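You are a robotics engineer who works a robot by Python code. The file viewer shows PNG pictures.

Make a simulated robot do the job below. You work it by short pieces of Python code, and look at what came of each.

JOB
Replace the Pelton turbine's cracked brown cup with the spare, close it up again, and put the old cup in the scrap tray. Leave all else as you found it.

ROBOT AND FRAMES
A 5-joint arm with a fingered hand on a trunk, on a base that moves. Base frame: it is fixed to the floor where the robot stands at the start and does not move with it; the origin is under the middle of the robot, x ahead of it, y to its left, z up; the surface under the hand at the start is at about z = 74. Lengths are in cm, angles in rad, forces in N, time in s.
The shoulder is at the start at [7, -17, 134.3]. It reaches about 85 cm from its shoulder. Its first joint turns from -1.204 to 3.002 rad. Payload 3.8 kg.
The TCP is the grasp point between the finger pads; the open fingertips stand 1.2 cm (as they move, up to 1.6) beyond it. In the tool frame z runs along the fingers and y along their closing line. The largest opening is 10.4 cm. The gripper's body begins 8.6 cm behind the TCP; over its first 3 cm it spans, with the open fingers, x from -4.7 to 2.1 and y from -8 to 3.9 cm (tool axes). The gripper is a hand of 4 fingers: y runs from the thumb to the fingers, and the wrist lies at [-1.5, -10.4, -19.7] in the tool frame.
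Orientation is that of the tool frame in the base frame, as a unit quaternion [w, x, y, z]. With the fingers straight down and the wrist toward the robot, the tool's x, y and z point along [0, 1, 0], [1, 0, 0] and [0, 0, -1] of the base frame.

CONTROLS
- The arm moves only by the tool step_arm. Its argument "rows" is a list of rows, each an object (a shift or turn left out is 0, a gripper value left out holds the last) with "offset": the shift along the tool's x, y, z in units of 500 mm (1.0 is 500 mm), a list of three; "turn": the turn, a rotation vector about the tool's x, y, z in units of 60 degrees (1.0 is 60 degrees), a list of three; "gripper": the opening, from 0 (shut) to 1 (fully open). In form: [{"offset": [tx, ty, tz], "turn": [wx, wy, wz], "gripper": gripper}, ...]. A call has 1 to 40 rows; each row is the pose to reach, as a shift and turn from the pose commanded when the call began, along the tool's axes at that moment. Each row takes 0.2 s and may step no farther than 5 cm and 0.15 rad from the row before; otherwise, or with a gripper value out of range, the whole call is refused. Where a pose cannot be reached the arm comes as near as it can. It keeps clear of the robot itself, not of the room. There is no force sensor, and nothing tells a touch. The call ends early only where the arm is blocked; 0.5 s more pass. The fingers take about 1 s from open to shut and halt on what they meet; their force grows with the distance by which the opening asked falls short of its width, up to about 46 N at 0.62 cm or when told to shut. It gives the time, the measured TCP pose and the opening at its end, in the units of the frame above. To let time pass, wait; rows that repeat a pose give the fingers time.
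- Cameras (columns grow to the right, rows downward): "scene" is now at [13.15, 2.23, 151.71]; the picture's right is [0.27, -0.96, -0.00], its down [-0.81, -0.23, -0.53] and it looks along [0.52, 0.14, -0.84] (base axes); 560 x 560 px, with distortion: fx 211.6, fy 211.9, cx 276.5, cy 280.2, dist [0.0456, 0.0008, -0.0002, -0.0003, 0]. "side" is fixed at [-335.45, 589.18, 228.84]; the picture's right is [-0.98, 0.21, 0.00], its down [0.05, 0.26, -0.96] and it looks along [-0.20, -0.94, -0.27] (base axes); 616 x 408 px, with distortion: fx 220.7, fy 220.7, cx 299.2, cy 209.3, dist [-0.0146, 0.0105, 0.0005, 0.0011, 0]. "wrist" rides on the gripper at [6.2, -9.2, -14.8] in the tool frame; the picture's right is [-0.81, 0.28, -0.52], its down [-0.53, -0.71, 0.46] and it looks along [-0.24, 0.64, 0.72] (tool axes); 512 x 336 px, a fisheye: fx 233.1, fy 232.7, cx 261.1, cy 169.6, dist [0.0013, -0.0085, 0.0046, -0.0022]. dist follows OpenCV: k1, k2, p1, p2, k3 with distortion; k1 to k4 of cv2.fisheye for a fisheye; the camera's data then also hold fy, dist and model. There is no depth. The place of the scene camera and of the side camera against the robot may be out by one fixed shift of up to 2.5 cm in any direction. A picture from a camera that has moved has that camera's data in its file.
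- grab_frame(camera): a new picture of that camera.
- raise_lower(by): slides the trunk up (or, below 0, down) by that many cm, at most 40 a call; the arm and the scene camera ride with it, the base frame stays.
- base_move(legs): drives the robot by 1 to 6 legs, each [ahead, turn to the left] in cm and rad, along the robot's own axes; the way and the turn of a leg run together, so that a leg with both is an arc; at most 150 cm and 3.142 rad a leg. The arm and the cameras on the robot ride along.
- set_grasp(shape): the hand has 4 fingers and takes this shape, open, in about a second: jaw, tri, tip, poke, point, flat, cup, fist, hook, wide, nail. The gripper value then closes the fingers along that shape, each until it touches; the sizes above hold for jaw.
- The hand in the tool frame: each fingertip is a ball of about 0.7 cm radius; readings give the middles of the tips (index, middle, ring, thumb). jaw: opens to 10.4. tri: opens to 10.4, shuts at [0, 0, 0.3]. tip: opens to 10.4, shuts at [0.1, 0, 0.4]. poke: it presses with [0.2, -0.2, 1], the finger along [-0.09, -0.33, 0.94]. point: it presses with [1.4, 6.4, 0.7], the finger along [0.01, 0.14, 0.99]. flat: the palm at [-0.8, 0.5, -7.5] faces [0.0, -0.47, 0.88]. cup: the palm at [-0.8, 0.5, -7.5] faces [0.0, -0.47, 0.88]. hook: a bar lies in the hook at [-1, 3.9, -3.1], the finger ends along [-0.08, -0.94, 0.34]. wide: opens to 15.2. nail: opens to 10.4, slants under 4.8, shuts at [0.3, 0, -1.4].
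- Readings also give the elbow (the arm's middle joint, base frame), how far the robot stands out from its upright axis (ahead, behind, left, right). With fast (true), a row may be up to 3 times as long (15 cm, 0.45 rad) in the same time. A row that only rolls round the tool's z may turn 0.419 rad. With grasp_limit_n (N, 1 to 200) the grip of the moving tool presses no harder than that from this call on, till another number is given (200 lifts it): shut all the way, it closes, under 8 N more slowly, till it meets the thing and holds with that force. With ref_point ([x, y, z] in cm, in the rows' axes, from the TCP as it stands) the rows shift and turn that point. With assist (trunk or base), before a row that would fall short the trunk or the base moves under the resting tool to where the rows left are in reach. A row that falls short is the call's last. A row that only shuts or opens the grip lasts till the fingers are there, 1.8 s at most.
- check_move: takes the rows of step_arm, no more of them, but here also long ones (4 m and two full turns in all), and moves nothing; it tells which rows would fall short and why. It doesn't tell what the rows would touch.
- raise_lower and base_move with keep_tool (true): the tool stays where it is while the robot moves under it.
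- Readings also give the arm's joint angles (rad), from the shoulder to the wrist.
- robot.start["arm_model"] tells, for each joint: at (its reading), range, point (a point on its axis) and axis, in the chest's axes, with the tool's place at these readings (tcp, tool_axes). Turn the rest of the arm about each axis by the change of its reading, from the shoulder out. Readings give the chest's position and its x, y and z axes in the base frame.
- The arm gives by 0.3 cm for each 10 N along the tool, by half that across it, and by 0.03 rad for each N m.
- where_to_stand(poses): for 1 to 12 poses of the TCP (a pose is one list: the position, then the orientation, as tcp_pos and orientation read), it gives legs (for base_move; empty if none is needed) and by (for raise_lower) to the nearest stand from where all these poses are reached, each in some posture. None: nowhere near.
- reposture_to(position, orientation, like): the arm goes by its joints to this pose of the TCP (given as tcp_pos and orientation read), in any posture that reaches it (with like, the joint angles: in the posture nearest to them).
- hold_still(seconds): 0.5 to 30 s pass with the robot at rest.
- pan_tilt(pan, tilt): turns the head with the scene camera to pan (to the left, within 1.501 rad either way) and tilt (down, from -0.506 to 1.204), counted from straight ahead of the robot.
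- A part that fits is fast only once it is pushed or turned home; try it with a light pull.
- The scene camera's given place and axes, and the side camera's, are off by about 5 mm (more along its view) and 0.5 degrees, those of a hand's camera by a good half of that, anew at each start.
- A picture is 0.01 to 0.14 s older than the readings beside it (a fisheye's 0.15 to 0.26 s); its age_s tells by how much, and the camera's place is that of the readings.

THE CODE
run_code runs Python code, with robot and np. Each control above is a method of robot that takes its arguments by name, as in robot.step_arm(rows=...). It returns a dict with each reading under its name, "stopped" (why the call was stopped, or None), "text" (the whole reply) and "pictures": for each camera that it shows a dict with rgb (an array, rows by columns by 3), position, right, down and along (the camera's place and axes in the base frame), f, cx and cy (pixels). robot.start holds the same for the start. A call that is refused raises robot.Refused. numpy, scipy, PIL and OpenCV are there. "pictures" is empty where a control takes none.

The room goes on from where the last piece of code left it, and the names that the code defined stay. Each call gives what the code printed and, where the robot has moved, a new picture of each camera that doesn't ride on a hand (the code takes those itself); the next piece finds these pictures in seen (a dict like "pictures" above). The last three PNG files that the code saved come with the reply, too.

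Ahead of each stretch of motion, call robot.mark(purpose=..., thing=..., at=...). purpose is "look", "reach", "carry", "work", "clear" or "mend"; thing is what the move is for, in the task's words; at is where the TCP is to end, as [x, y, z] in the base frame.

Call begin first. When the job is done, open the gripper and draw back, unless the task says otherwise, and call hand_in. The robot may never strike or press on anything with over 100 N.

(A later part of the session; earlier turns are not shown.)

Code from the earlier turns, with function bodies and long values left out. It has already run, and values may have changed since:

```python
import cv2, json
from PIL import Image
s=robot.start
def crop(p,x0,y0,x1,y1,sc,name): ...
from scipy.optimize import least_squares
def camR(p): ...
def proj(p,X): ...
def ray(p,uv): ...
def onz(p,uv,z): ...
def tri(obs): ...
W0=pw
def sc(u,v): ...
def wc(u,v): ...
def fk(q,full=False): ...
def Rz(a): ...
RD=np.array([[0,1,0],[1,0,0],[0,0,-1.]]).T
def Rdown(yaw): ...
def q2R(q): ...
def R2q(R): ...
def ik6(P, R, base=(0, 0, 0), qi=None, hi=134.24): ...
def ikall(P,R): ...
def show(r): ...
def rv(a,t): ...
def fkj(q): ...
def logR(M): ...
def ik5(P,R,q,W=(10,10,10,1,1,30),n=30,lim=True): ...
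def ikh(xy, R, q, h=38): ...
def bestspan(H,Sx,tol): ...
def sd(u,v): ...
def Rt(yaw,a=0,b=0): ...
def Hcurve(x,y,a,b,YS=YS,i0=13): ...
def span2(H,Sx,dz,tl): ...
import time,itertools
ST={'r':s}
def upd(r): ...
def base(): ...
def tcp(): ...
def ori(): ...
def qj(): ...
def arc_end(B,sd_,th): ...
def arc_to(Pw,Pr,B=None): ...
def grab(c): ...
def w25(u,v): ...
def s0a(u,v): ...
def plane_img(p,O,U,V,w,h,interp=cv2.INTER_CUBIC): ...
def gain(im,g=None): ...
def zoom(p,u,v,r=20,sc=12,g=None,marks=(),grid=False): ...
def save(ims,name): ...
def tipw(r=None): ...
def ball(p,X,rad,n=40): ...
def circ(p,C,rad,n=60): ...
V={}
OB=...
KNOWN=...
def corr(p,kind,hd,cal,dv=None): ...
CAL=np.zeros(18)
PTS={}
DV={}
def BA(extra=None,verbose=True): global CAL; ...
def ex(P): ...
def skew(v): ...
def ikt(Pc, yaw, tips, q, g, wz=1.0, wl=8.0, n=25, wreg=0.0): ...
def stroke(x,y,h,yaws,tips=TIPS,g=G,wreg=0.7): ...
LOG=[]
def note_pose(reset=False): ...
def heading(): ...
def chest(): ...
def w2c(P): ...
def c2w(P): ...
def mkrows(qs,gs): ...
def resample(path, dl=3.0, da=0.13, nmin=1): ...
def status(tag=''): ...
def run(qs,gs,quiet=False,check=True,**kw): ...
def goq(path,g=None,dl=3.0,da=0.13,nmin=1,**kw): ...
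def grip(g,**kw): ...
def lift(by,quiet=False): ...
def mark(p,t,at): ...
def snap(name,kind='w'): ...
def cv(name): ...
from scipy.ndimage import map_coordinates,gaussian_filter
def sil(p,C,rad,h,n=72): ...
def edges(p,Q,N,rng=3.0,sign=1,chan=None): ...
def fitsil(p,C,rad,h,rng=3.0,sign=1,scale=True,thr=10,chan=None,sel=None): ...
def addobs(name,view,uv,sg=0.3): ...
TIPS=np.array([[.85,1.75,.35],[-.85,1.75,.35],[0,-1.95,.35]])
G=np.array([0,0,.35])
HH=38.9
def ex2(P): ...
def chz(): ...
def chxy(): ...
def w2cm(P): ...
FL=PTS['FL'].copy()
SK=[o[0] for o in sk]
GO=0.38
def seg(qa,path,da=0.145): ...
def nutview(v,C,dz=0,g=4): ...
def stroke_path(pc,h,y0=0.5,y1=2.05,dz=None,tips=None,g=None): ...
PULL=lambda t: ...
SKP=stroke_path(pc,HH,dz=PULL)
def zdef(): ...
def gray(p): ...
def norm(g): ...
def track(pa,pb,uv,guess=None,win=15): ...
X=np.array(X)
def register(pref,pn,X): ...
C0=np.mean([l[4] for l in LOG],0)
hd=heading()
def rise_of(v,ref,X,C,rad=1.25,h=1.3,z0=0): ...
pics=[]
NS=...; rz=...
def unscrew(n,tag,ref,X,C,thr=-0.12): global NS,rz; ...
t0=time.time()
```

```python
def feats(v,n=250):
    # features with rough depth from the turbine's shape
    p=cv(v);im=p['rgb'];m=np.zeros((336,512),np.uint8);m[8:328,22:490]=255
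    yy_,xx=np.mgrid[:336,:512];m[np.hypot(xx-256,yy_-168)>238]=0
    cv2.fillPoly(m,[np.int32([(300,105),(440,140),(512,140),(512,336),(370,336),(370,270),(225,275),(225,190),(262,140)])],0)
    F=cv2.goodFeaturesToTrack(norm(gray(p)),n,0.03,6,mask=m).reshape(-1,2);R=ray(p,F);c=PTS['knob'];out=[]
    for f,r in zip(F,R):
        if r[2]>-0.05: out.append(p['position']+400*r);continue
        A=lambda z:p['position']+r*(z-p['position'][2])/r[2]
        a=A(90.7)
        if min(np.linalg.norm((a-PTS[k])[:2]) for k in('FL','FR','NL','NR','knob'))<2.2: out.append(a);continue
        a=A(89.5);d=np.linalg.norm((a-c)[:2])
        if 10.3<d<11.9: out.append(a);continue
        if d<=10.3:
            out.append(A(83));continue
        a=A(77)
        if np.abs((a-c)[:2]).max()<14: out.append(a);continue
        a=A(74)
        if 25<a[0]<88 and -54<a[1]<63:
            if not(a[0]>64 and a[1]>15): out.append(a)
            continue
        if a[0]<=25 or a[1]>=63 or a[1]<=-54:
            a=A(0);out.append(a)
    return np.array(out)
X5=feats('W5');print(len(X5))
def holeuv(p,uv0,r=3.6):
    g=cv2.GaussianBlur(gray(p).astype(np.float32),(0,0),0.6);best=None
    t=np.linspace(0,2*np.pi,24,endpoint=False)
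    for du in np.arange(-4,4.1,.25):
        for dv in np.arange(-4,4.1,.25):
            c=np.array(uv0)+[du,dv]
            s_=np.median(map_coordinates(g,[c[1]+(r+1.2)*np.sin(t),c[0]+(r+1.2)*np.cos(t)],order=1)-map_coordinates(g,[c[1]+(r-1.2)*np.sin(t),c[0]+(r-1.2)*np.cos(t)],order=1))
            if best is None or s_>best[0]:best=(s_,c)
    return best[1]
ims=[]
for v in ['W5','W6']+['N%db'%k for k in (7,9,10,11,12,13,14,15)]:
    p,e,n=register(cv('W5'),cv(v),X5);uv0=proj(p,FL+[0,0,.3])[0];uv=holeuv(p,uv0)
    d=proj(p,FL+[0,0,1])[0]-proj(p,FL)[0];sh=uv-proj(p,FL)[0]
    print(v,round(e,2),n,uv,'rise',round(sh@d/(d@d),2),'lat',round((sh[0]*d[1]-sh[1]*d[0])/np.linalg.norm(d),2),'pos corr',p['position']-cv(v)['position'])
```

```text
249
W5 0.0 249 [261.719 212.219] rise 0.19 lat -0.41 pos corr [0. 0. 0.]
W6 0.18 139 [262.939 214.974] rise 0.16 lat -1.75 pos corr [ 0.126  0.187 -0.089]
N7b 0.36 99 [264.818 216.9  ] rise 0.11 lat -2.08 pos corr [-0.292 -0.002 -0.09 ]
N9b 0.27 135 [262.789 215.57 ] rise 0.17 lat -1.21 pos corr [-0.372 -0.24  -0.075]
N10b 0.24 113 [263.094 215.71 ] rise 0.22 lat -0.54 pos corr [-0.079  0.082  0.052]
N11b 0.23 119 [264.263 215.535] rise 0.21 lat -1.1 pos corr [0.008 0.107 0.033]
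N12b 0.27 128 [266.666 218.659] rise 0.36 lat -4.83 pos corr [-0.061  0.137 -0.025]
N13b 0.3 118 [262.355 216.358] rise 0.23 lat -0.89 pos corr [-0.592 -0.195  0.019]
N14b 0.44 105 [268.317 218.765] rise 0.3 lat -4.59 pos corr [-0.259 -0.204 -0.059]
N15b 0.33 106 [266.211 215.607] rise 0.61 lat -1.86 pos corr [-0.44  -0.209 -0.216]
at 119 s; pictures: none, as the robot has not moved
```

```python
mark('carry','far left thumb nut of the cover',tcp()+[0,0,.5])
lift(0.5);ST['cz']+=0.5;print(zdef(),ST['r']['fingertips'])
p=snap('N15c');save([zoom(V[v][0],257,212,35,8,g=2.2) for v in('N15b','N15c')],'a.png')
```

```text
lift t 119.5 tcp [53.04 19.52 91.55] w 1.76 dq [-0.002 -0.004  0.001  0.002  0.003] drot [-0.004  0.005 -0.004] chest [  8.296   4.481 129.665] [8.4, 4.54, 129.71]
-0.2748587433309382 [[0.92, 1.18, 0.38], [-0.85, 1.7, 0.32], [-2.54, -0.36, -6.63], [0.05, -1.75, 0.26]]
at 120 s; pictures: scene, side, a.png
```

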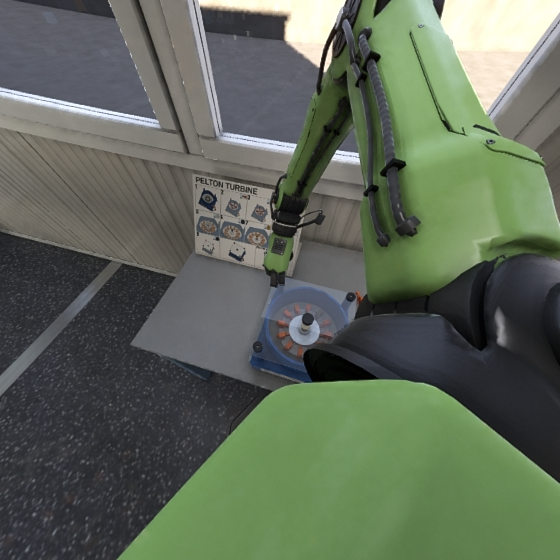

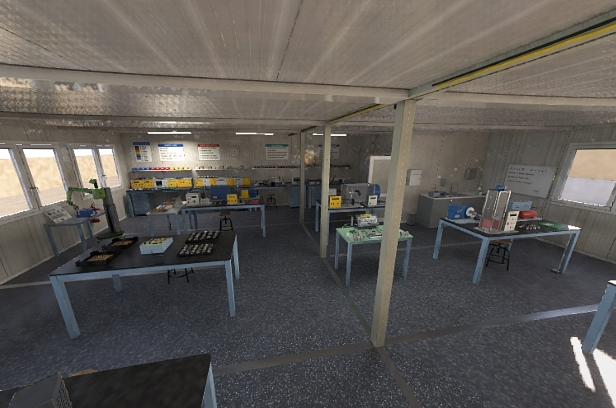

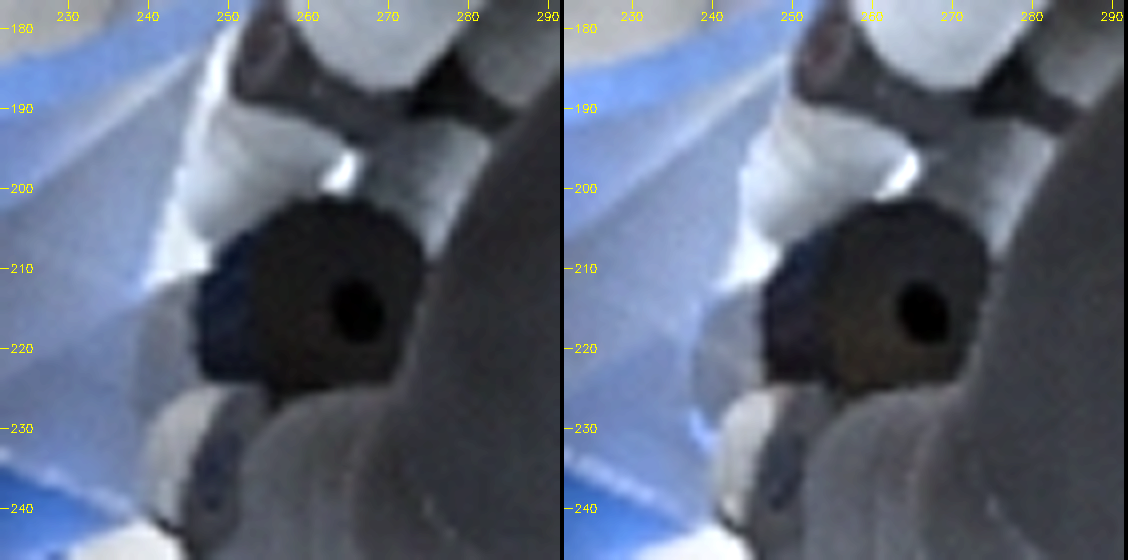

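```python
mark('carry','far left thumb nut of the cover',tcp()+[0,0,3])
lift(3.0);print(ST['r']['fingertips'])
p=snap('N15d');save([zoom(V[v][0],250,215,40,8,g=2.2) for v in('N15c','N15d')],'a.png');crop(p,0,0,512,336,2,'b.png')
```

```text
lift t 120.6 tcp [53.18 19.73 94.71] w 1.84 dq [-0.004 -0.002 -0.003  0.002 -0.002] drot [-0.004  0.002  0.002] chest [  8.437   4.689 132.825] [8.51, 4.63, 132.85]
[[0.92, 1.18, 0.38], [-0.92, 1.71, 0.29], [-2.54, -0.36, -6.63], [-0.04, -1.51, 0.14]]
at 121 s; pictures: scene, side, a.png, b.png
```

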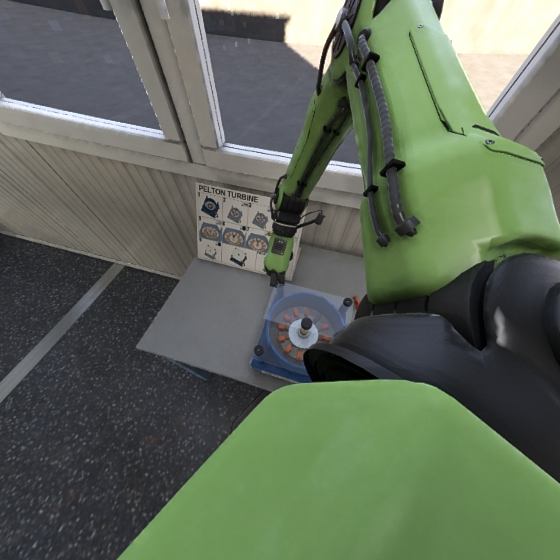

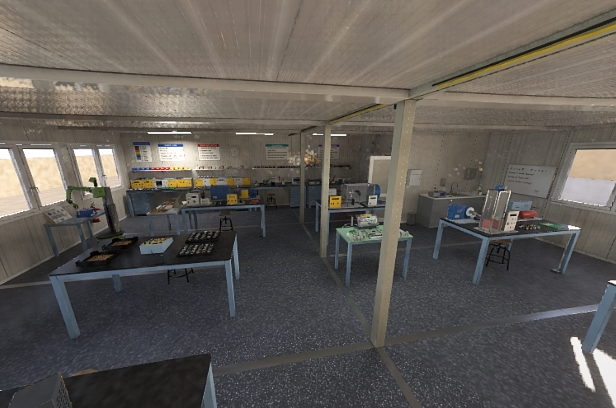

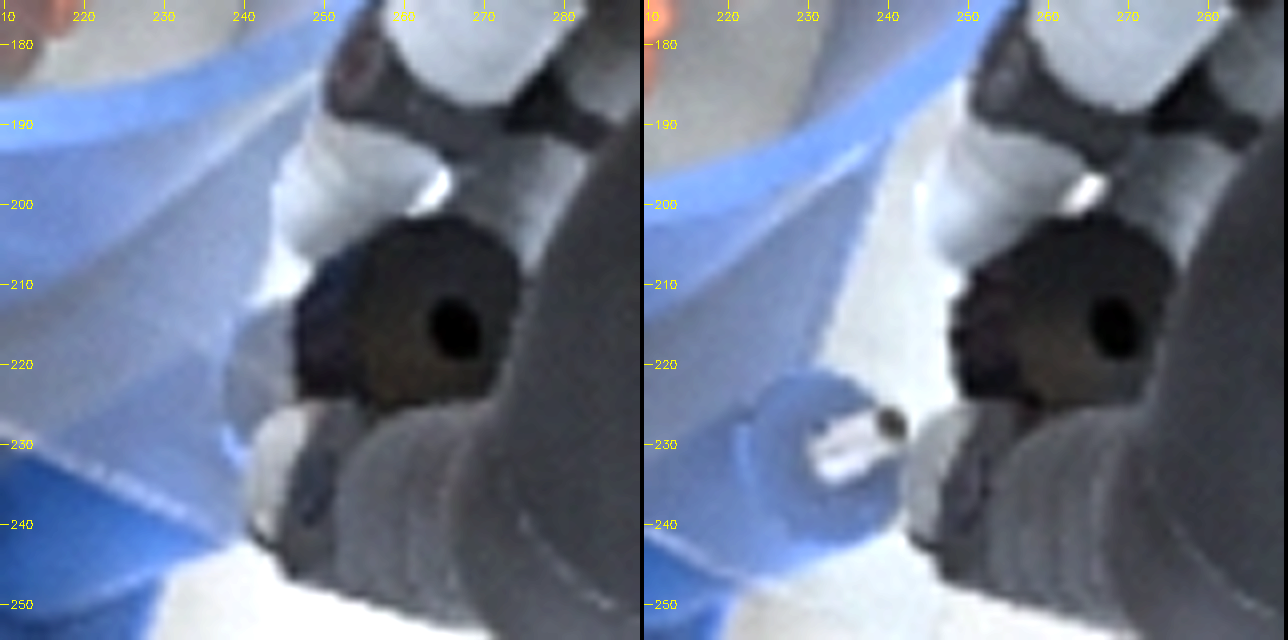

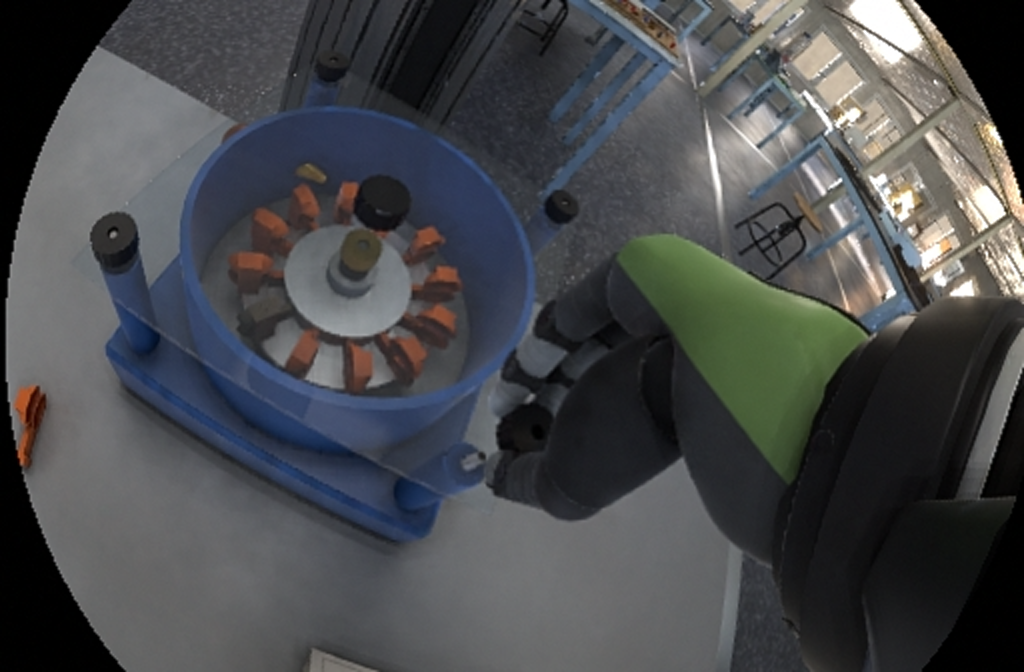

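```python
def tool_cam():
    # corrected wrist camera in the tool frame
    Ps=[];Rs=[]
    p=dict(W0);Rt_=q2R(s['orientation']);Rc=np.array([[-0.81,0.28,-0.52],[-0.53,-0.71,0.46],[-0.24,0.64,0.72]]).T
    return p
TC=[]
def rec_tc(p): TC.append((ori().T@(p['position']-tcp()),ori().T@camR(p)))
rec_tc(V['N15d'][0]);print(TC[0], RD.T@(W0['position']-np.array(s['tcp_pos'])),RD.T@camR(W0))
save([zoom(V[v][0],*proj(cv(v),PTS['cBR'])[0],14,11,marks=[(proj(cv(v),PTS['cBR']),(255,0,0))]) for v in('W2','W3','W5','N15d')],'a.png')
p0=cv('S0')
print('tray',onz(p0,[(421,302),(407,330),(440,348),(452,318)],77))
print('table',onz(p0,[(128,323),(473,436),(443,265),(290,234)],74))
top=plane_img(p0,np.array([95,70,74.]),np.array([0,-130.,0]),np.array([-75.,0,0]),1300,750)
Image.fromarray(gain(top)).save('b.png')
```

```text
(array([  6.338,  -9.276, -14.812]), array([[-0.81 , -0.533, -0.244],
       [ 0.275, -0.713,  0.645],
       [-0.518,  0.455,  0.724]])) [  6.14  -9.08 -14.9 ] [[-0.81  -0.534 -0.244]
 [ 0.275 -0.712  0.646]
 [-0.518  0.456  0.724]]
tray [[ 62.766 -39.521  77.   ]
 [ 49.999 -34.147  77.   ]
 [ 46.656 -43.941  77.   ]
 [ 59.092 -49.199  77.   ]]
table [[ 26.307  61.999  74.   ]
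 [ 24.97  -50.874  74.   ]
 [ 86.171 -51.337  74.   ]
 [ 86.134  16.29   74.   ]]
at 121 s; pictures: a.png, b.png
```

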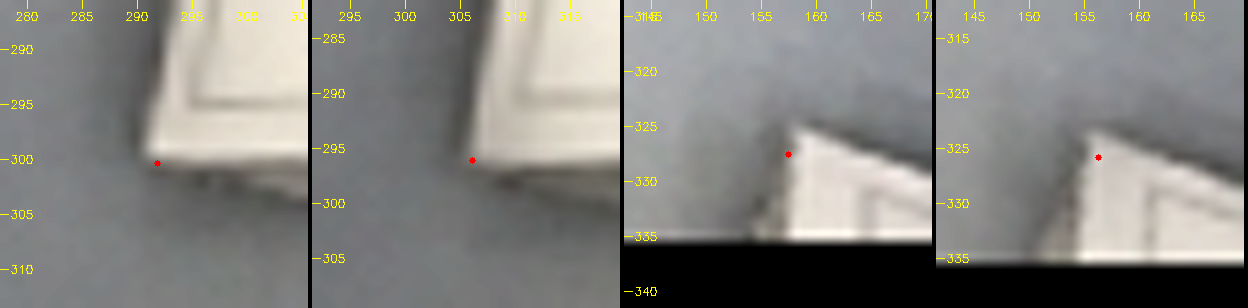

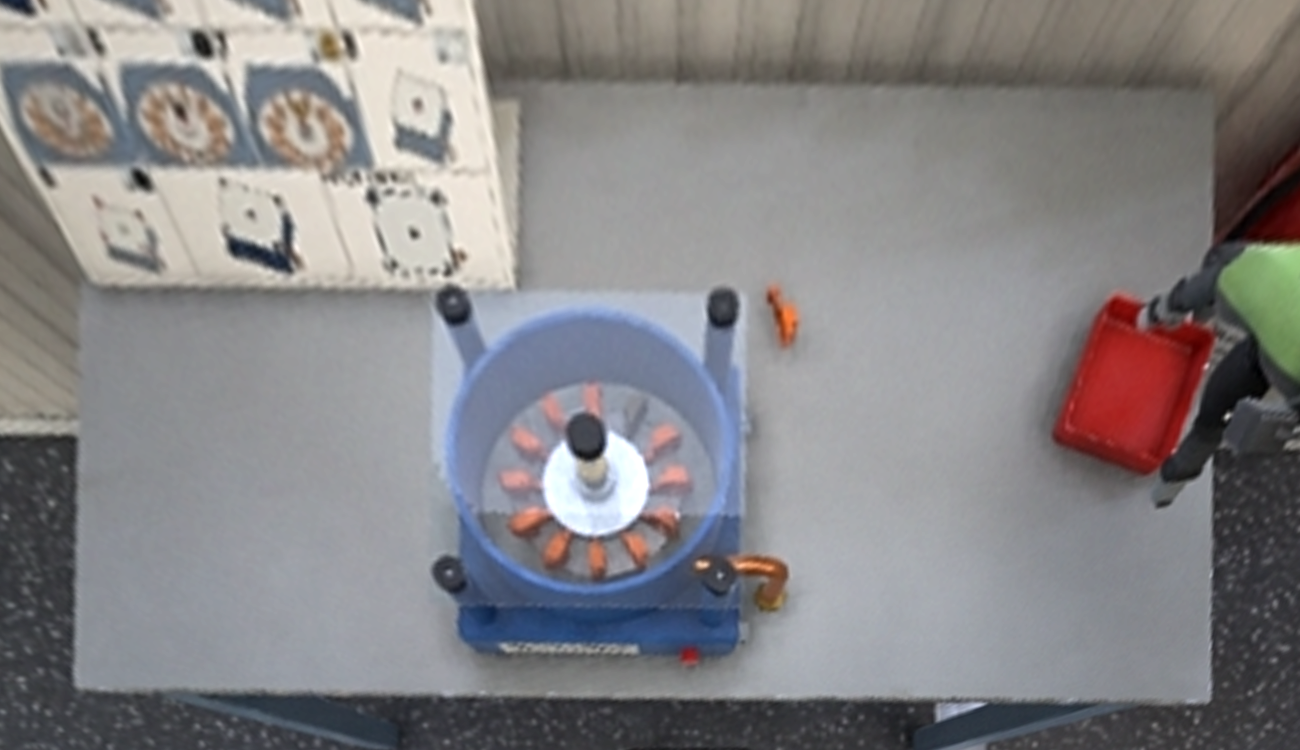

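```python
for n,v,uv,sg in [('cBR','W2',(290.6,300.0),.5),('cBR','W3',(305.7,297.0),.5),('cBR','W5',(158.0,325.0),.5),('cBR','N15d',(155.2,323.3),.5),('FLs','N15d',(240.4,227.4),.4)]: addobs(n,v,uv,sg)
p=cv('N15d')
for n in('FR','NR','NL'):
    uv,sh,E,k=fitsil(p,PTS[n],1.25,1.3,rng=4);print(n,uv,sh,k)
    if k>40: addobs(n,'N15d',uv,.4)
import inspect
def BA(extra=None,verbose=True):
    global CAL
    names=sorted(set(o[0] for o in OB)); vs=sorted(set(o[1] for o in OB)|set(k[0] for k in KNOWN))
    for n in names:
        if n not in PTS:
            ob=[(corr(*V[o[1]],CAL),o[2]) for o in OB if o[0]==n]
            PTS[n]=tri(ob)[0] if len(ob)>1 else onz(ob[0][0],ob[0][1],88)[0]
    x0=np.r_[CAL,np.concatenate([PTS[n] for n in names]),np.concatenate([DV.get(v,np.zeros(6)) for v in vs])]
    sg=np.r_[[.004]*3,[.25]*3,[.007]*3,[.4,.4,.7],[1.2]*3,[1.2]*3]
    byv={v:[o for o in OB if o[1]==v] for v in vs}
    def un(x):
        P={n:x[18+3*i:21+3*i] for i,n in enumerate(names)};o=18+3*len(names)
        return x[:18],P,{v:x[o+6*i:o+6*i+6] for i,v in enumerate(vs)}
    cache={}
    def f(x,det=False):
        cal,P,D=un(x); r=[cal/sg]; dd=[]
        for v in vs:
            r.append(D[v]/(np.r_[[.002]*3,[.09]*3] if V[v][1]=='w' else np.r_[[.003]*3,[.12]*3]))
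            ob=[(P[o[0]],o[2],o[3],o[0]) for o in byv[v]]+[(k[1],k[2],k[3],'known') for k in KNOWN if k[0]==v]
            XX=np.array([o[0] for o in ob]);key=(v,(cal[:6] if V[v][1]=='w' else cal[6:]).tobytes(),D[v].tobytes(),XX.tobytes())
            if key not in cache: cache[key]=proj(corr(*V[v],cal,D[v]),XX)-np.array([o[1] for o in ob])
            e=cache[key]; r.append((e/np.array([o[2] for o in ob])[:,None]).ravel())
            if det: dd+=[(v,o[3],ee.round(1)) for o,ee in zip(ob,e) if np.abs(ee).max()>2*o[2]]
        if extra: r.append(np.array(extra(P)))
        return dd if det else np.concatenate(r)
    r=least_squares(f,x0,loss='soft_l1',f_scale=2,x_scale='jac'); CAL,P,D=un(r.x); PTS.update(P);DV.update(D)
    sdv=np.sqrt(np.diag(np.linalg.pinv(r.jac.T@r.jac))); _,SP,_=un(sdv)
    if verbose:
        print('cal',CAL,'\nsd',sdv[:18],'cost',r.cost)
        for n in names: print(n,PTS[n],SP[n])
        print(f(r.x,True))
def ex3(P):
    z=P['FL'][2]; r=[(P[n][2]-z)/.03 for n in('FR','NL','NR')]
    r+=list((P['FL']+P['NR']-P['FR']-P['NL'])[:2]/.03)
    a=P['FL']-P['NL'];b=P['FL']-P['FR'];r+=[(a[0]-b[1])/.03,(a[1]+b[0])/.03]
    r+=list((P['knob']-(P['FL']+P['NR'])/2)[:2]/.06)
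    r+=[(P['cBL'][2]-P['cBR'][2])/.1,(P['tNL'][2]-P['cBR'][2])/.2]
    return r+list((P['FLs']-P['FL'])[:2]/.03)
BA(ex3)
def toolcam():
    p=dict(W0);R=np.array([[-0.81,-0.5335,-0.244],[0.275,-0.7125,0.6455],[-0.518,0.4555,0.724]])
    p.update(position=np.array([6.2,-9.2,-14.8]),right=R[:,0],down=R[:,1],along=R[:,2]);return corr(p,'w',0,CAL)
pt=toolcam()
for z in(-0.7,-0.45,-0.2): print(z,onz(pt,[(268.2,215.2),(261,213),(257.6,211.7),(263.5,215.5)],z).round(2).tolist())
```

```text
FR [ 56.2   116.463] [ 0.748 -0.536  0.617] 43
NR [166.532  29.168] [ 1.109 -0.187  0.031] 39
NL [282.652 100.426] [ 0.309  0.281 -0.072] 70
cal [-0.001 -0.001 -0.002  0.001 -0.245 -0.092 -0.002  0.005 -0.007 -0.068  0.066  0.343  0.141  0.089 -1.294 -0.125  0.62  -1.294] 
sd [0.002 0.002 0.002 0.1   0.114 0.15  0.005 0.004 0.004 0.385 0.387 0.673 0.304 0.283 1.084 0.585 0.527 1.084] cost 29.2820482383991
FL [53.118 19.8   91.027] [0.061 0.062 0.205]
FLs [53.133 19.816 90.838] [0.06  0.061 0.209]
FR [52.842 -1.143 91.018] [0.074 0.094 0.205]
NL [32.169 20.074 91.043] [0.118 0.078 0.207]
NR [31.899 -0.875 91.031] [0.136 0.098 0.207]
cBL [66.347 60.23  74.218] [0.286 0.38  0.354]
cBR [65.894 18.108 74.222] [0.123 0.097 0.34 ]
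cTL [80.894 59.68  99.965] [0.494 0.554 0.349]
knob [42.509  9.444 91.684] [0.09  0.065 0.213]
pipe [35.045 -6.933 74.288] [0.182 0.232 0.642]
tNL [26.346 61.994 74.149] [0.247 0.4   0.376]
[('W5', 'NL', array([1.2, 0.3]))]
-0.7 [[-0.36, 0.05, -0.7], [0.28, -0.11, -0.7], [0.58, -0.16, -0.7], [0.01, -0.19, -0.7]]
-0.45 [[-0.47, 0.21, -0.45], [0.17, 0.05, -0.45], [0.48, -0.01, -0.45], [-0.1, -0.03, -0.45]]
-0.2 [[-0.59, 0.37, -0.2], [0.07, 0.21, -0.2], [0.38, 0.15, -0.2], [-0.21, 0.12, -0.2]]
at 121 s; pictures: none, as the robot has not moved
```

```python
def drive(leg,quiet=False):
    r=upd(robot.base_move(legs=[[float(leg[0]),float(leg[1])]]));note_pose(True)
    if r['stopped']: print(r['text']);raise Exception('base stopped')
    if not quiet: status('drive')
def basepose(): 
    c=np.mean([np.r_[l[4][:2]] for l in LOG[-len(ST['hist']):]]+[chxy()[:2]],0); return np.r_[c,heading()]
B=basepose();pr=fkj(ST['q'])[0];print(B,pr)
th=-0.99;E=arc_end(B,0,th);P=E[:2]+Rz(E[2])[:2,:2]@pr[:2];print(P)
mark('carry','far left thumb nut of the cover',[P[0],P[1],75.2])
drive([0,th])
Wc=snap('C1')
lift(76.3-tcp()[2]);p=snap('C2');crop(p,0,0,512,336,2,'a.png');print(ST['r']['fingertips'])
save([zoom(V[v][0],255,215,40,8,g=2.2) for v in('C1','C2')],'b.png')
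```

```text
[8.423 4.655 1.016] [ 36.35  -30.114 -38.115]
[ 45.548 -24.498]
drive t 123.6 tcp [ 45.63 -24.    94.7 ] w 1.86 dq [-0.001 -0.001  0.001  0.002  0.001] drot [ 0.003  0.002 -0.001] chest [  8.189   4.747 132.815] [8.47, 4.63, 132.85]
lift t 126.2 tcp [ 45.79 -23.99  76.42] w 1.81 dq [0.001 0.001 0.001 0.002 0.001] drot [0.001 0.001 0.001] chest [  8.336   4.739 114.535] [8.34, 4.61, 114.43]
[[0.92, 1.18, 0.38], [-0.88, 1.6, 0.24], [-2.54, -0.36, -6.63], [0.12, -1.78, 0.25]]
at 126 s; pictures: scene, side, a.png, b.png
```

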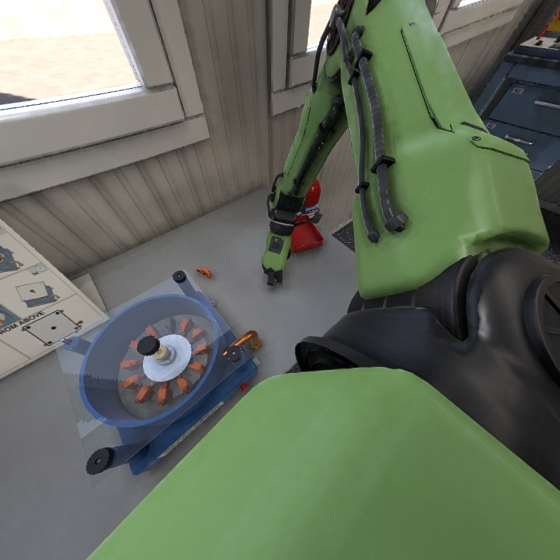

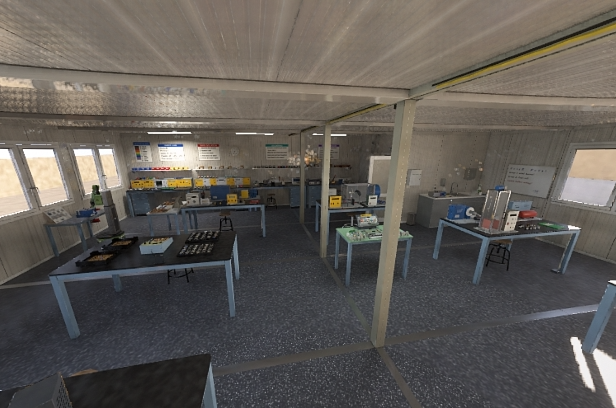

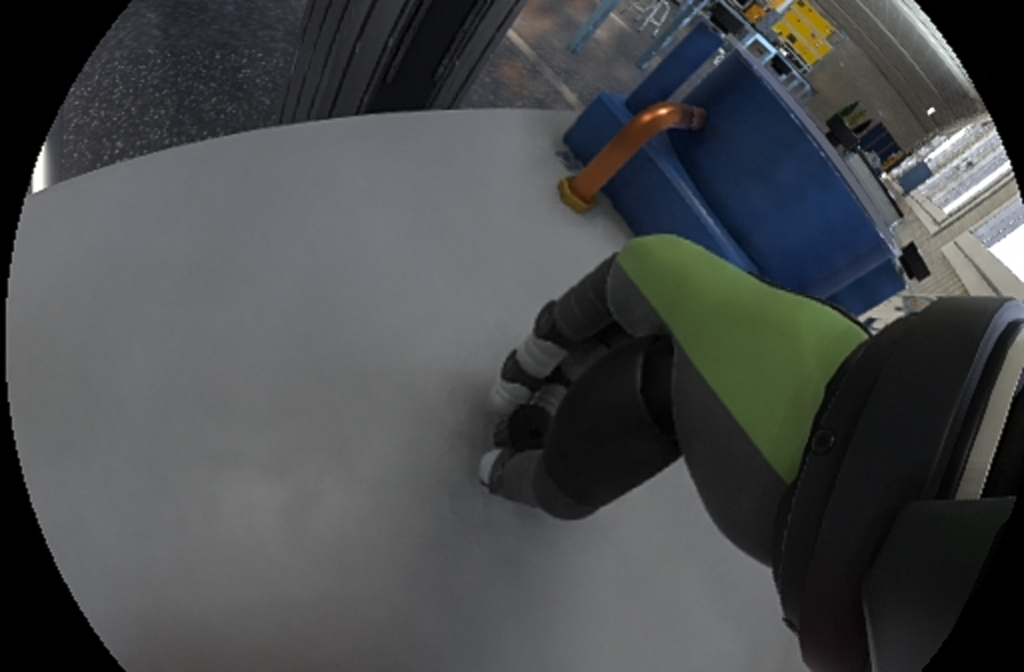

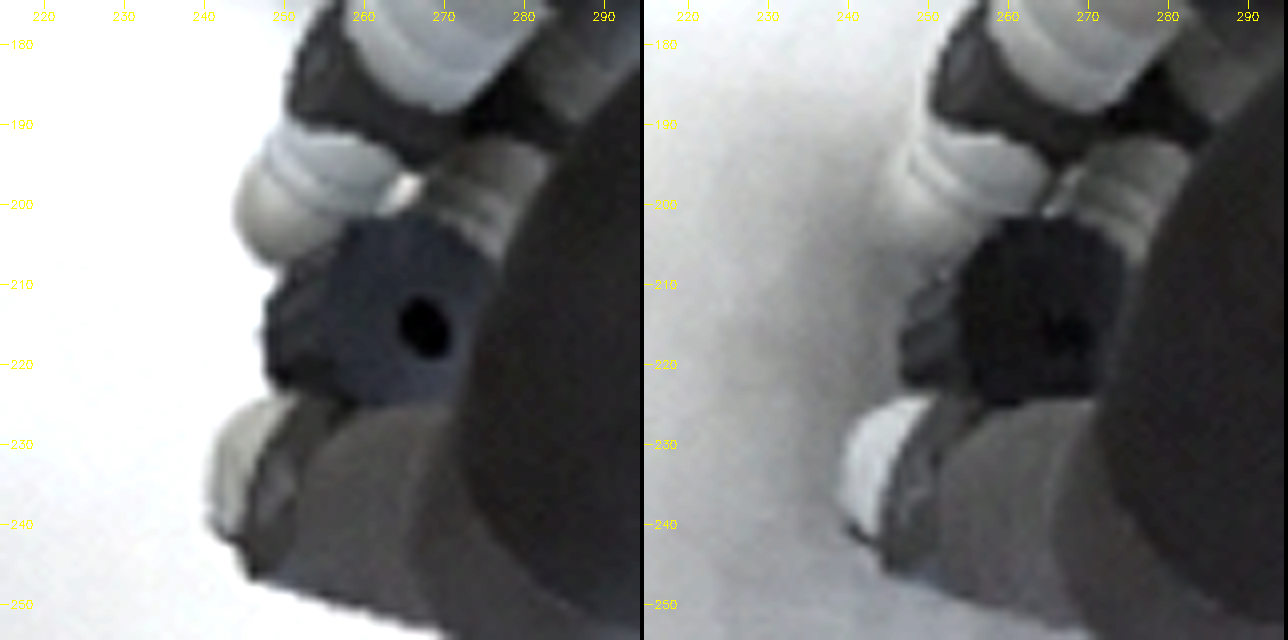

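```python
lift(-1.4);print('give',tcp()[2]-chz()-fkj(ST['q'])[0][2],ST['r']['fingertips'])
p=snap('C3')
mark('clear','far left thumb nut of the cover',tcp())
grip(GO);p=snap('C4');print('give',tcp()[2]-chz()-fkj(ST['q'])[0][2],ST['r']['fingertips'])
save([zoom(V[v][0],255,215,40,8,g=2.2) for v in('C3','C4')],'b.png')
```

```text
lift t 127.0 tcp [ 45.72 -23.98  75.12] w 1.86 dq [ 0.003  0.001 -0.001  0.008  0.005] drot [ 0.     0.005 -0.001] chest [  8.262   4.744 113.235] [8.35, 4.75, 113.09]
give 0.14514125666906352 [[0.89, 1.09, 0.31], [-0.88, 1.6, 0.24], [-2.54, -0.36, -6.63], [0.12, -1.78, 0.25]]
 t 128.4 tcp [ 45.76 -23.95  75.28] w 4.36 dq [ 0.003 -0.002 -0.003  0.013  0.001] drot [0.005 0.004 0.003] chest [  8.299   4.77  113.395] [8.38, 4.64, 113.09]
give 0.3051412566690601 [[0.78, 3.16, 0.4], [-0.88, 2.76, 0.37], [-2.5, -0.71, -5.56], [0.11, -2.87, 0.28]]
at 128 s; pictures: scene, side, b.png
```

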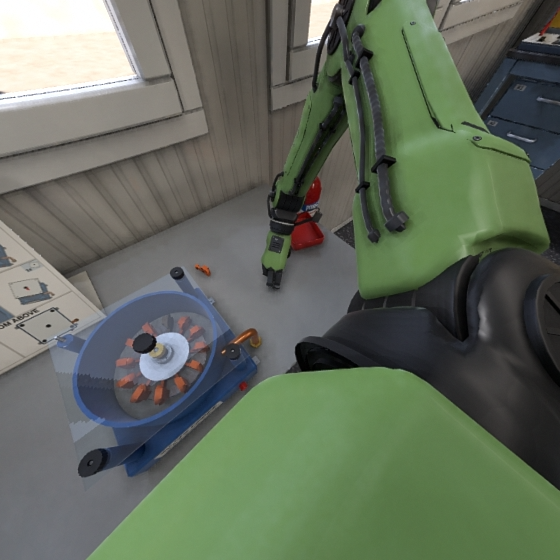

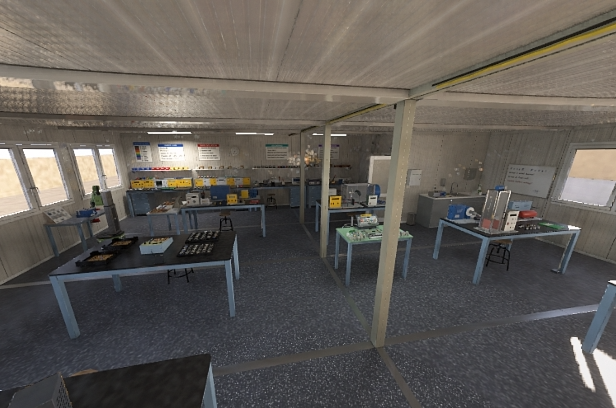

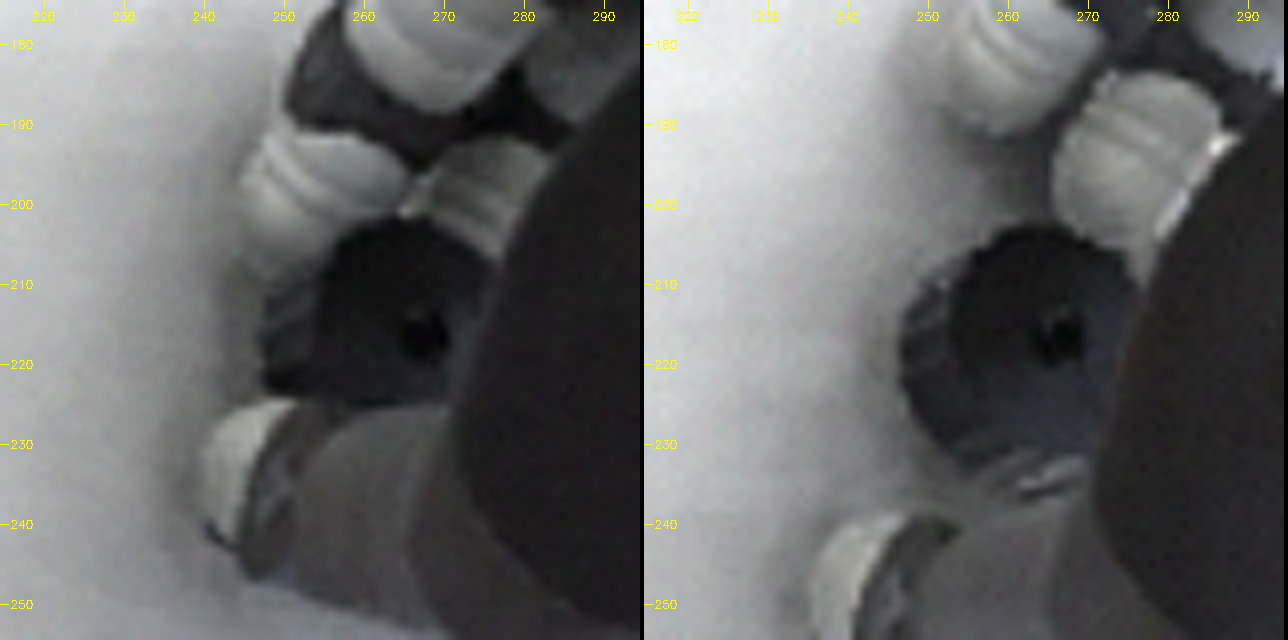

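```python
mark('clear','far left thumb nut of the cover',tcp()+[0,0,20])
lift(20.2);p=snap('C5');crop(p,0,0,512,336,2,'a.png')
t0=time.time();yy2=np.arange(-0.4,2.45,0.1);best=[]
for x in range(28,47,2):
    for y in range(-40,-23,2):
        qq,h0,ok,sn=ikh((x,y),Rdown(0.85),[-0.86,2.0,2.13,-0.0,1.4])
        if not ok: continue
        for dh in(-1.2,-0.8,-0.4,0,0.4):
            h=h0+0.35+dh;sk_=stroke(x,y,h,yy2,TIPS,G)
            good=[o[3] and np.abs(o[1]).max()<0.22 for o in sk_];run_=0;bb=(0,0)
            for i,g_ in enumerate(good):
                run_=run_+1 if g_ else 0
                if run_>bb[0]:bb=(run_,i)
            best.append((round((bb[0]-1)/10,1),round(float(yy2[bb[1]-bb[0]+1]),1),round(float(yy2[bb[1]]),1),x,y,round(float(h),1)))
    if time.time()-t0>200:print('cut at',x);break
best.sort(reverse=True);print(best[:30],time.time()-t0)
```

```text
lift t 131.1 tcp [ 45.71 -24.14  95.06] w 4.07 dq [-0.004 -0.002 -0.001  0.001 -0.002] drot [0.001 0.003 0.   ] chest [  8.248   4.579 133.175] [8.5, 4.51, 133.35]
[(2.0, 0.2, 2.2, 34, -26, 38.2), (2.0, -0.4, 1.6, 30, -28, 42.2), (1.9, -0.4, 1.5, 30, -30, 43.4), (1.8, 0.2, 2.0, 34, -28, 39.6), (1.8, 0.2, 2.0, 32, -26, 39.5), (1.8, -0.4, 1.4, 28, -28, 43.4), (1.7, 0.1, 1.8, 36, -26, 36.6), (1.7, 0.1, 1.8, 32, -28, 41.0), (1.7, -0.0, 1.7, 32, -30, 42.2), (1.7, -0.4, 1.3, 40, -30, 36.4), (1.7, -0.4, 1.3, 28, -30, 44.6), (1.6, 0.6, 2.2, 42, -32, 33.8), (1.6, 0.6, 2.2, 40, -30, 35.2), (1.6, 0.6, 2.2, 36, -28, 37.7), (1.6, 0.2, 1.8, 30, -26, 40.8), (1.6, 0.1, 1.7, 36, -28, 38.1), (1.6, -0.0, 1.6, 28, -26, 42.0), (1.5, 0.7, 2.2, 40, -30, 34.8), (1.5, 0.7, 2.2, 38, -28, 35.7), (1.5, 0.7, 2.2, 38, -28, 35.3), (1.5, 0.7, 2.2, 38, -30, 36.6), (1.5, 0.7, 2.2, 36, -28, 37.3), (1.5, 0.6, 2.1, 42, -34, 34.7), (1.5, 0.6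, 2.1, 40, -32, 36.2), (1.5, 0.6, 2.1, 40, -32, 35.8), (1.5, 0.6, 2.1, 38, -30, 37.4), (1.5, 0.6, 2.1, 38, -30, 37.0), (1.5, 0.5, 2.0, 44, -38, 33.6), (1.5, 0.5, 2.0, 40, -34, 37.0), (1.5, 0.3, 1.8, 28, -24, 40.7)] 62.437793254852295
at 131 s; pictures: scene, side, a.png
```

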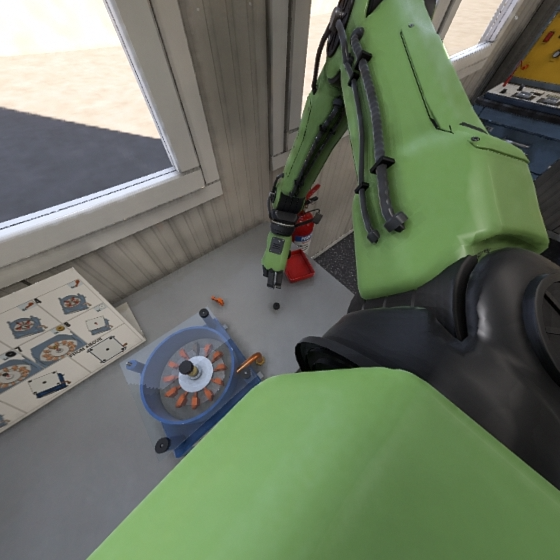

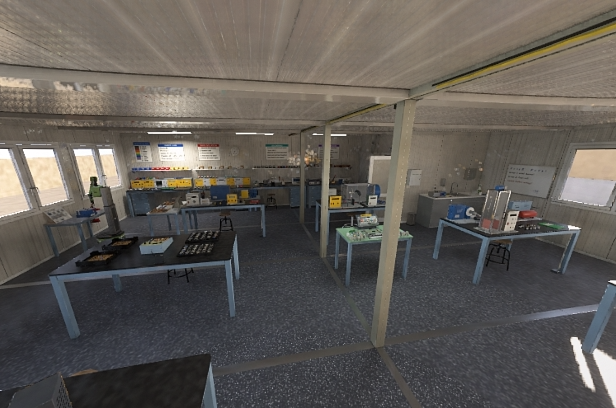

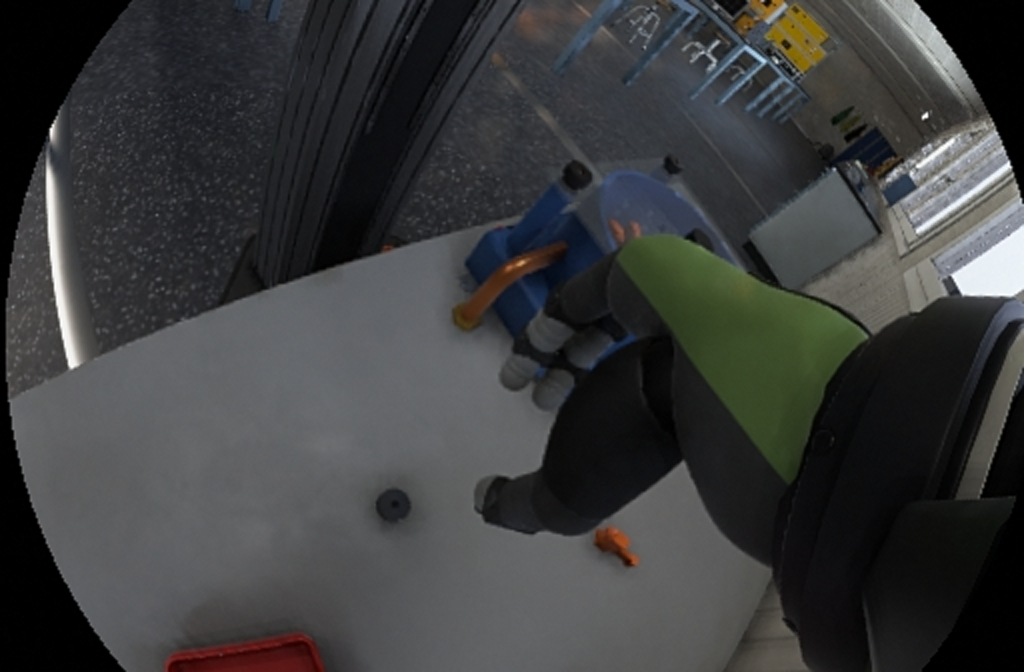

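```python
def beststroke(x,y,tol=0.22,tips=None,g=None,ymin=0.0):
    tips=TIPS if tips is None else tips; g=G if g is None else g
    ys=np.arange(ymin,2.36,0.05);qq,h0,ok,sn=ikh((x,y),Rdown(0.85),[-0.86,2.0,2.13,-0.0,1.4]);best=None
    for dh in np.arange(-1.2,0.5,0.15):
        h=h0+g[2]+dh;sk_=stroke(x,y,h,ys,tips,g);run_=0
        for i,o in enumerate(sk_):
            run_=run_+1 if(o[3] and np.abs(o[1]).max()<tol) else 0
            if run_>1:
                m=max(np.abs(oo[1]).max() for oo in sk_[i-run_+1:i+1]);sc_=(run_-1)*0.05-m*0.5
                if best is None or sc_>best[0]: best=(sc_,ys[i-run_+1],ys[i],h,m)
    return best[1:]
for x,y in[(34,-26),(34,-27),(34,-28),(33,-27),(35,-27),(33,-26),(35,-26)]:
    y0,y1,h,m=beststroke(x,y);P=stroke_path((x,y),h,y0,y1)
    qs=resample([ST['q']]+P[::-1]);c=robot.check_move(rows=mkrows(qs,[.4]*len(qs)))
    print(x,y,np.round([y0,y1,h,m],2),P[0],P[-1],c['text'][:150].split('\n')[0])
```

```text
34 -26 [ 0.2   2.2  38.16  0.22] [-0.902  1.695  2.31  -0.44   1.672] [-1.119  2.524  1.887  0.628  0.446] every row is in reach
34 -27 [ 0.2   2.1  38.93  0.21] [-0.908  1.667  2.281 -0.425  1.634] [-1.123  2.457  1.885  0.585  0.48 ] every row is in reach
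34 -28 [ 0.15  2.   39.63  0.21] [-0.908  1.621  2.262 -0.436  1.627] [-1.123  2.388  1.885  0.54   0.51 ] every row is in reach
33 -27 [ 0.2   2.05 39.63  0.21] [-0.918  1.604  2.29  -0.441  1.564] [-1.131  2.412  1.916  0.532  0.484] every row is in reach
35 -27 [ 0.15  2.2  38.19  0.22] [-0.896  1.715  2.28  -0.434  1.736] [-1.13   2.524  1.828  0.684  0.445] every row is in reach
33 -26 [ 0.25  2.15 38.87  0.2 ] [-0.917  1.654  2.312 -0.433  1.575] [-1.127  2.481  1.919  0.574  0.453] every row is in reach
35 -26 [ 0.2   2.2  37.42  0.21] [-0.892  1.768  2.303 -0.432  1.745] [-1.098  2.54   1.878  0.641  0.465] every row is in reach
at 131 s; pictures: scene, side
```

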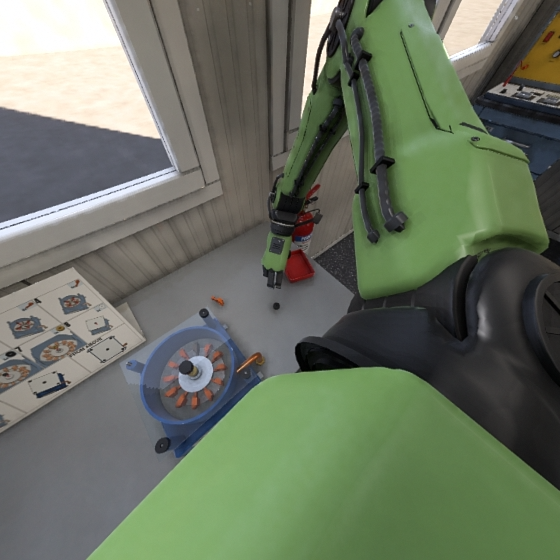

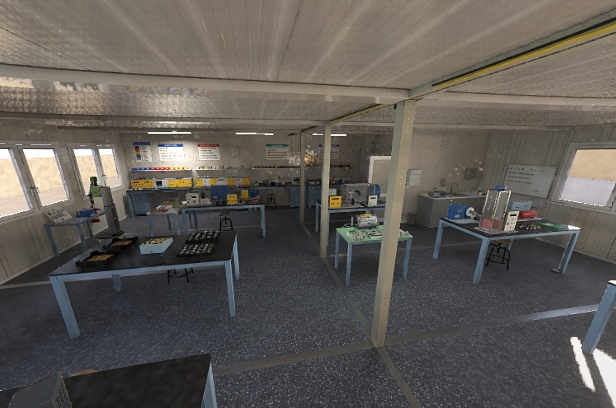

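```python
SPOT=(34.6,-26.6)
def fuse():
    # chest pose from all readings since the base last moved
    L=LOG[-len(ST['hist']):];hd=heading()
    xy=np.median([l[4][:2] for l in L]+[(l[2]-Rz(hd)@fkj(l[0])[0])[:2] for l in L]+[np.array(ST['r']['robot x, y, heading'][:2])],0)
    return np.r_[xy,hd]
def czf(): return ST['cz']
_lift=lift
def lift(by,quiet=False):
    r=_lift(by,quiet);ST['cz']=0.6*(ST['cz']+by)+0.4*chz();return r
ST['cz']=133.27
def toc(P):
    B=fuse();return Rz(-B[2])@(np.array(P,float)-[B[0],B[1],ST['cz']])
def tow(Pc):
    B=fuse();return Rz(B[2])@np.array(Pc,float)+[B[0],B[1],ST['cz']]
def approach_nut(P,thing,zb,go=0.40,tips=None,g=None):
    global SK,SKP,HH,YR,PC
    mark('reach',thing,[P[0],P[1],zb+.35])
    leg,E=arc_to(P,SPOT,fuse());print('leg',leg,E);drive(leg)
    PC=toc(P);y0,y1,HH,m=beststroke(PC[0],PC[1],tips=tips,g=g);YR=(y0,y1);print('pc',PC,'range',y0,y1,HH,m)
    SK=stroke_path(PC,HH,y0,y1,tips=tips,g=g)
    goq(SK[0],g=go)
def replan(P,tips=None,g=None):
    global SK,SKP,PC
    PC=toc(P);SK=stroke_path(PC,HH,*YR,tips=tips,g=g);SKP=stroke_path(PC,HH,*YR,dz=lambda t:0.45*max(0,(t-0.75)/0.25),tips=tips,g=g)
FR=PTS['FR'].copy()
approach_nut(FR,'far right thumb nut of the cover',90.65)
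p=snap('R1');p=cv('R1');uv,sh,E,k=fitsil(p,FR,1.25,1.3);print(sh,k,onz(p,uv,FR[2]),FR)
lift(90.65+HH-ST['cz']);replan(FR)
p=snap('R2');p=cv('R2');uv,sh,E,k=fitsil(p,FR,1.25,1.3);print(sh,k,onz(p,uv,FR[2]),FR,onz(pt,uv,-0.05))
crop(V['R1'][0],0,0,512,336,2,'a.png');save(zoom(p,257,212,40,8,g=2),'b.png')
```

```text
leg [1.374 0.476] [9.638 5.03  0.513]
drive t 133.1 tcp [56.07 -3.08 95.15] w 4.07 dq [-0.001 -0.001 -0.001  0.004 -0.001] drot [-0.     0.002 -0.001] chest [  9.521   4.753 133.265] [9.68, 4.93, 133.3]
pc [ 34.362 -26.928 -42.252] range 0.2 2.15 38.611420840409075 0.20619045668220792
 t 136.4 tcp [52.92 -1.23 95.01] w 4.16 dq [-0.004  0.009  0.001 -0.001  0.014] drot [-0.004  0.006 -0.008] chest [  9.647   4.929 133.267] [9.68, 4.97, 133.27]
[-1.397 -0.497 -0.103] 53 [[52.741 -1.044 91.018]] [52.842 -1.143 91.018]
lift t 137.5 tcp [52.86 -1.31 90.99] w 4.16 dq [-0.002  0.006  0.001 -0.001  0.007] drot [-0.002  0.003 -0.002] chest [  9.589   4.859 129.247] [9.62, 5.03, 129.31]
[-1.259 -0.561 -0.137] 56 [[52.768 -1.059 91.018]] [52.842 -1.143 91.018] [[ 0.208  0.005 -0.05 ]]
at 137 s; pictures: scene, side, a.png, b.png
```

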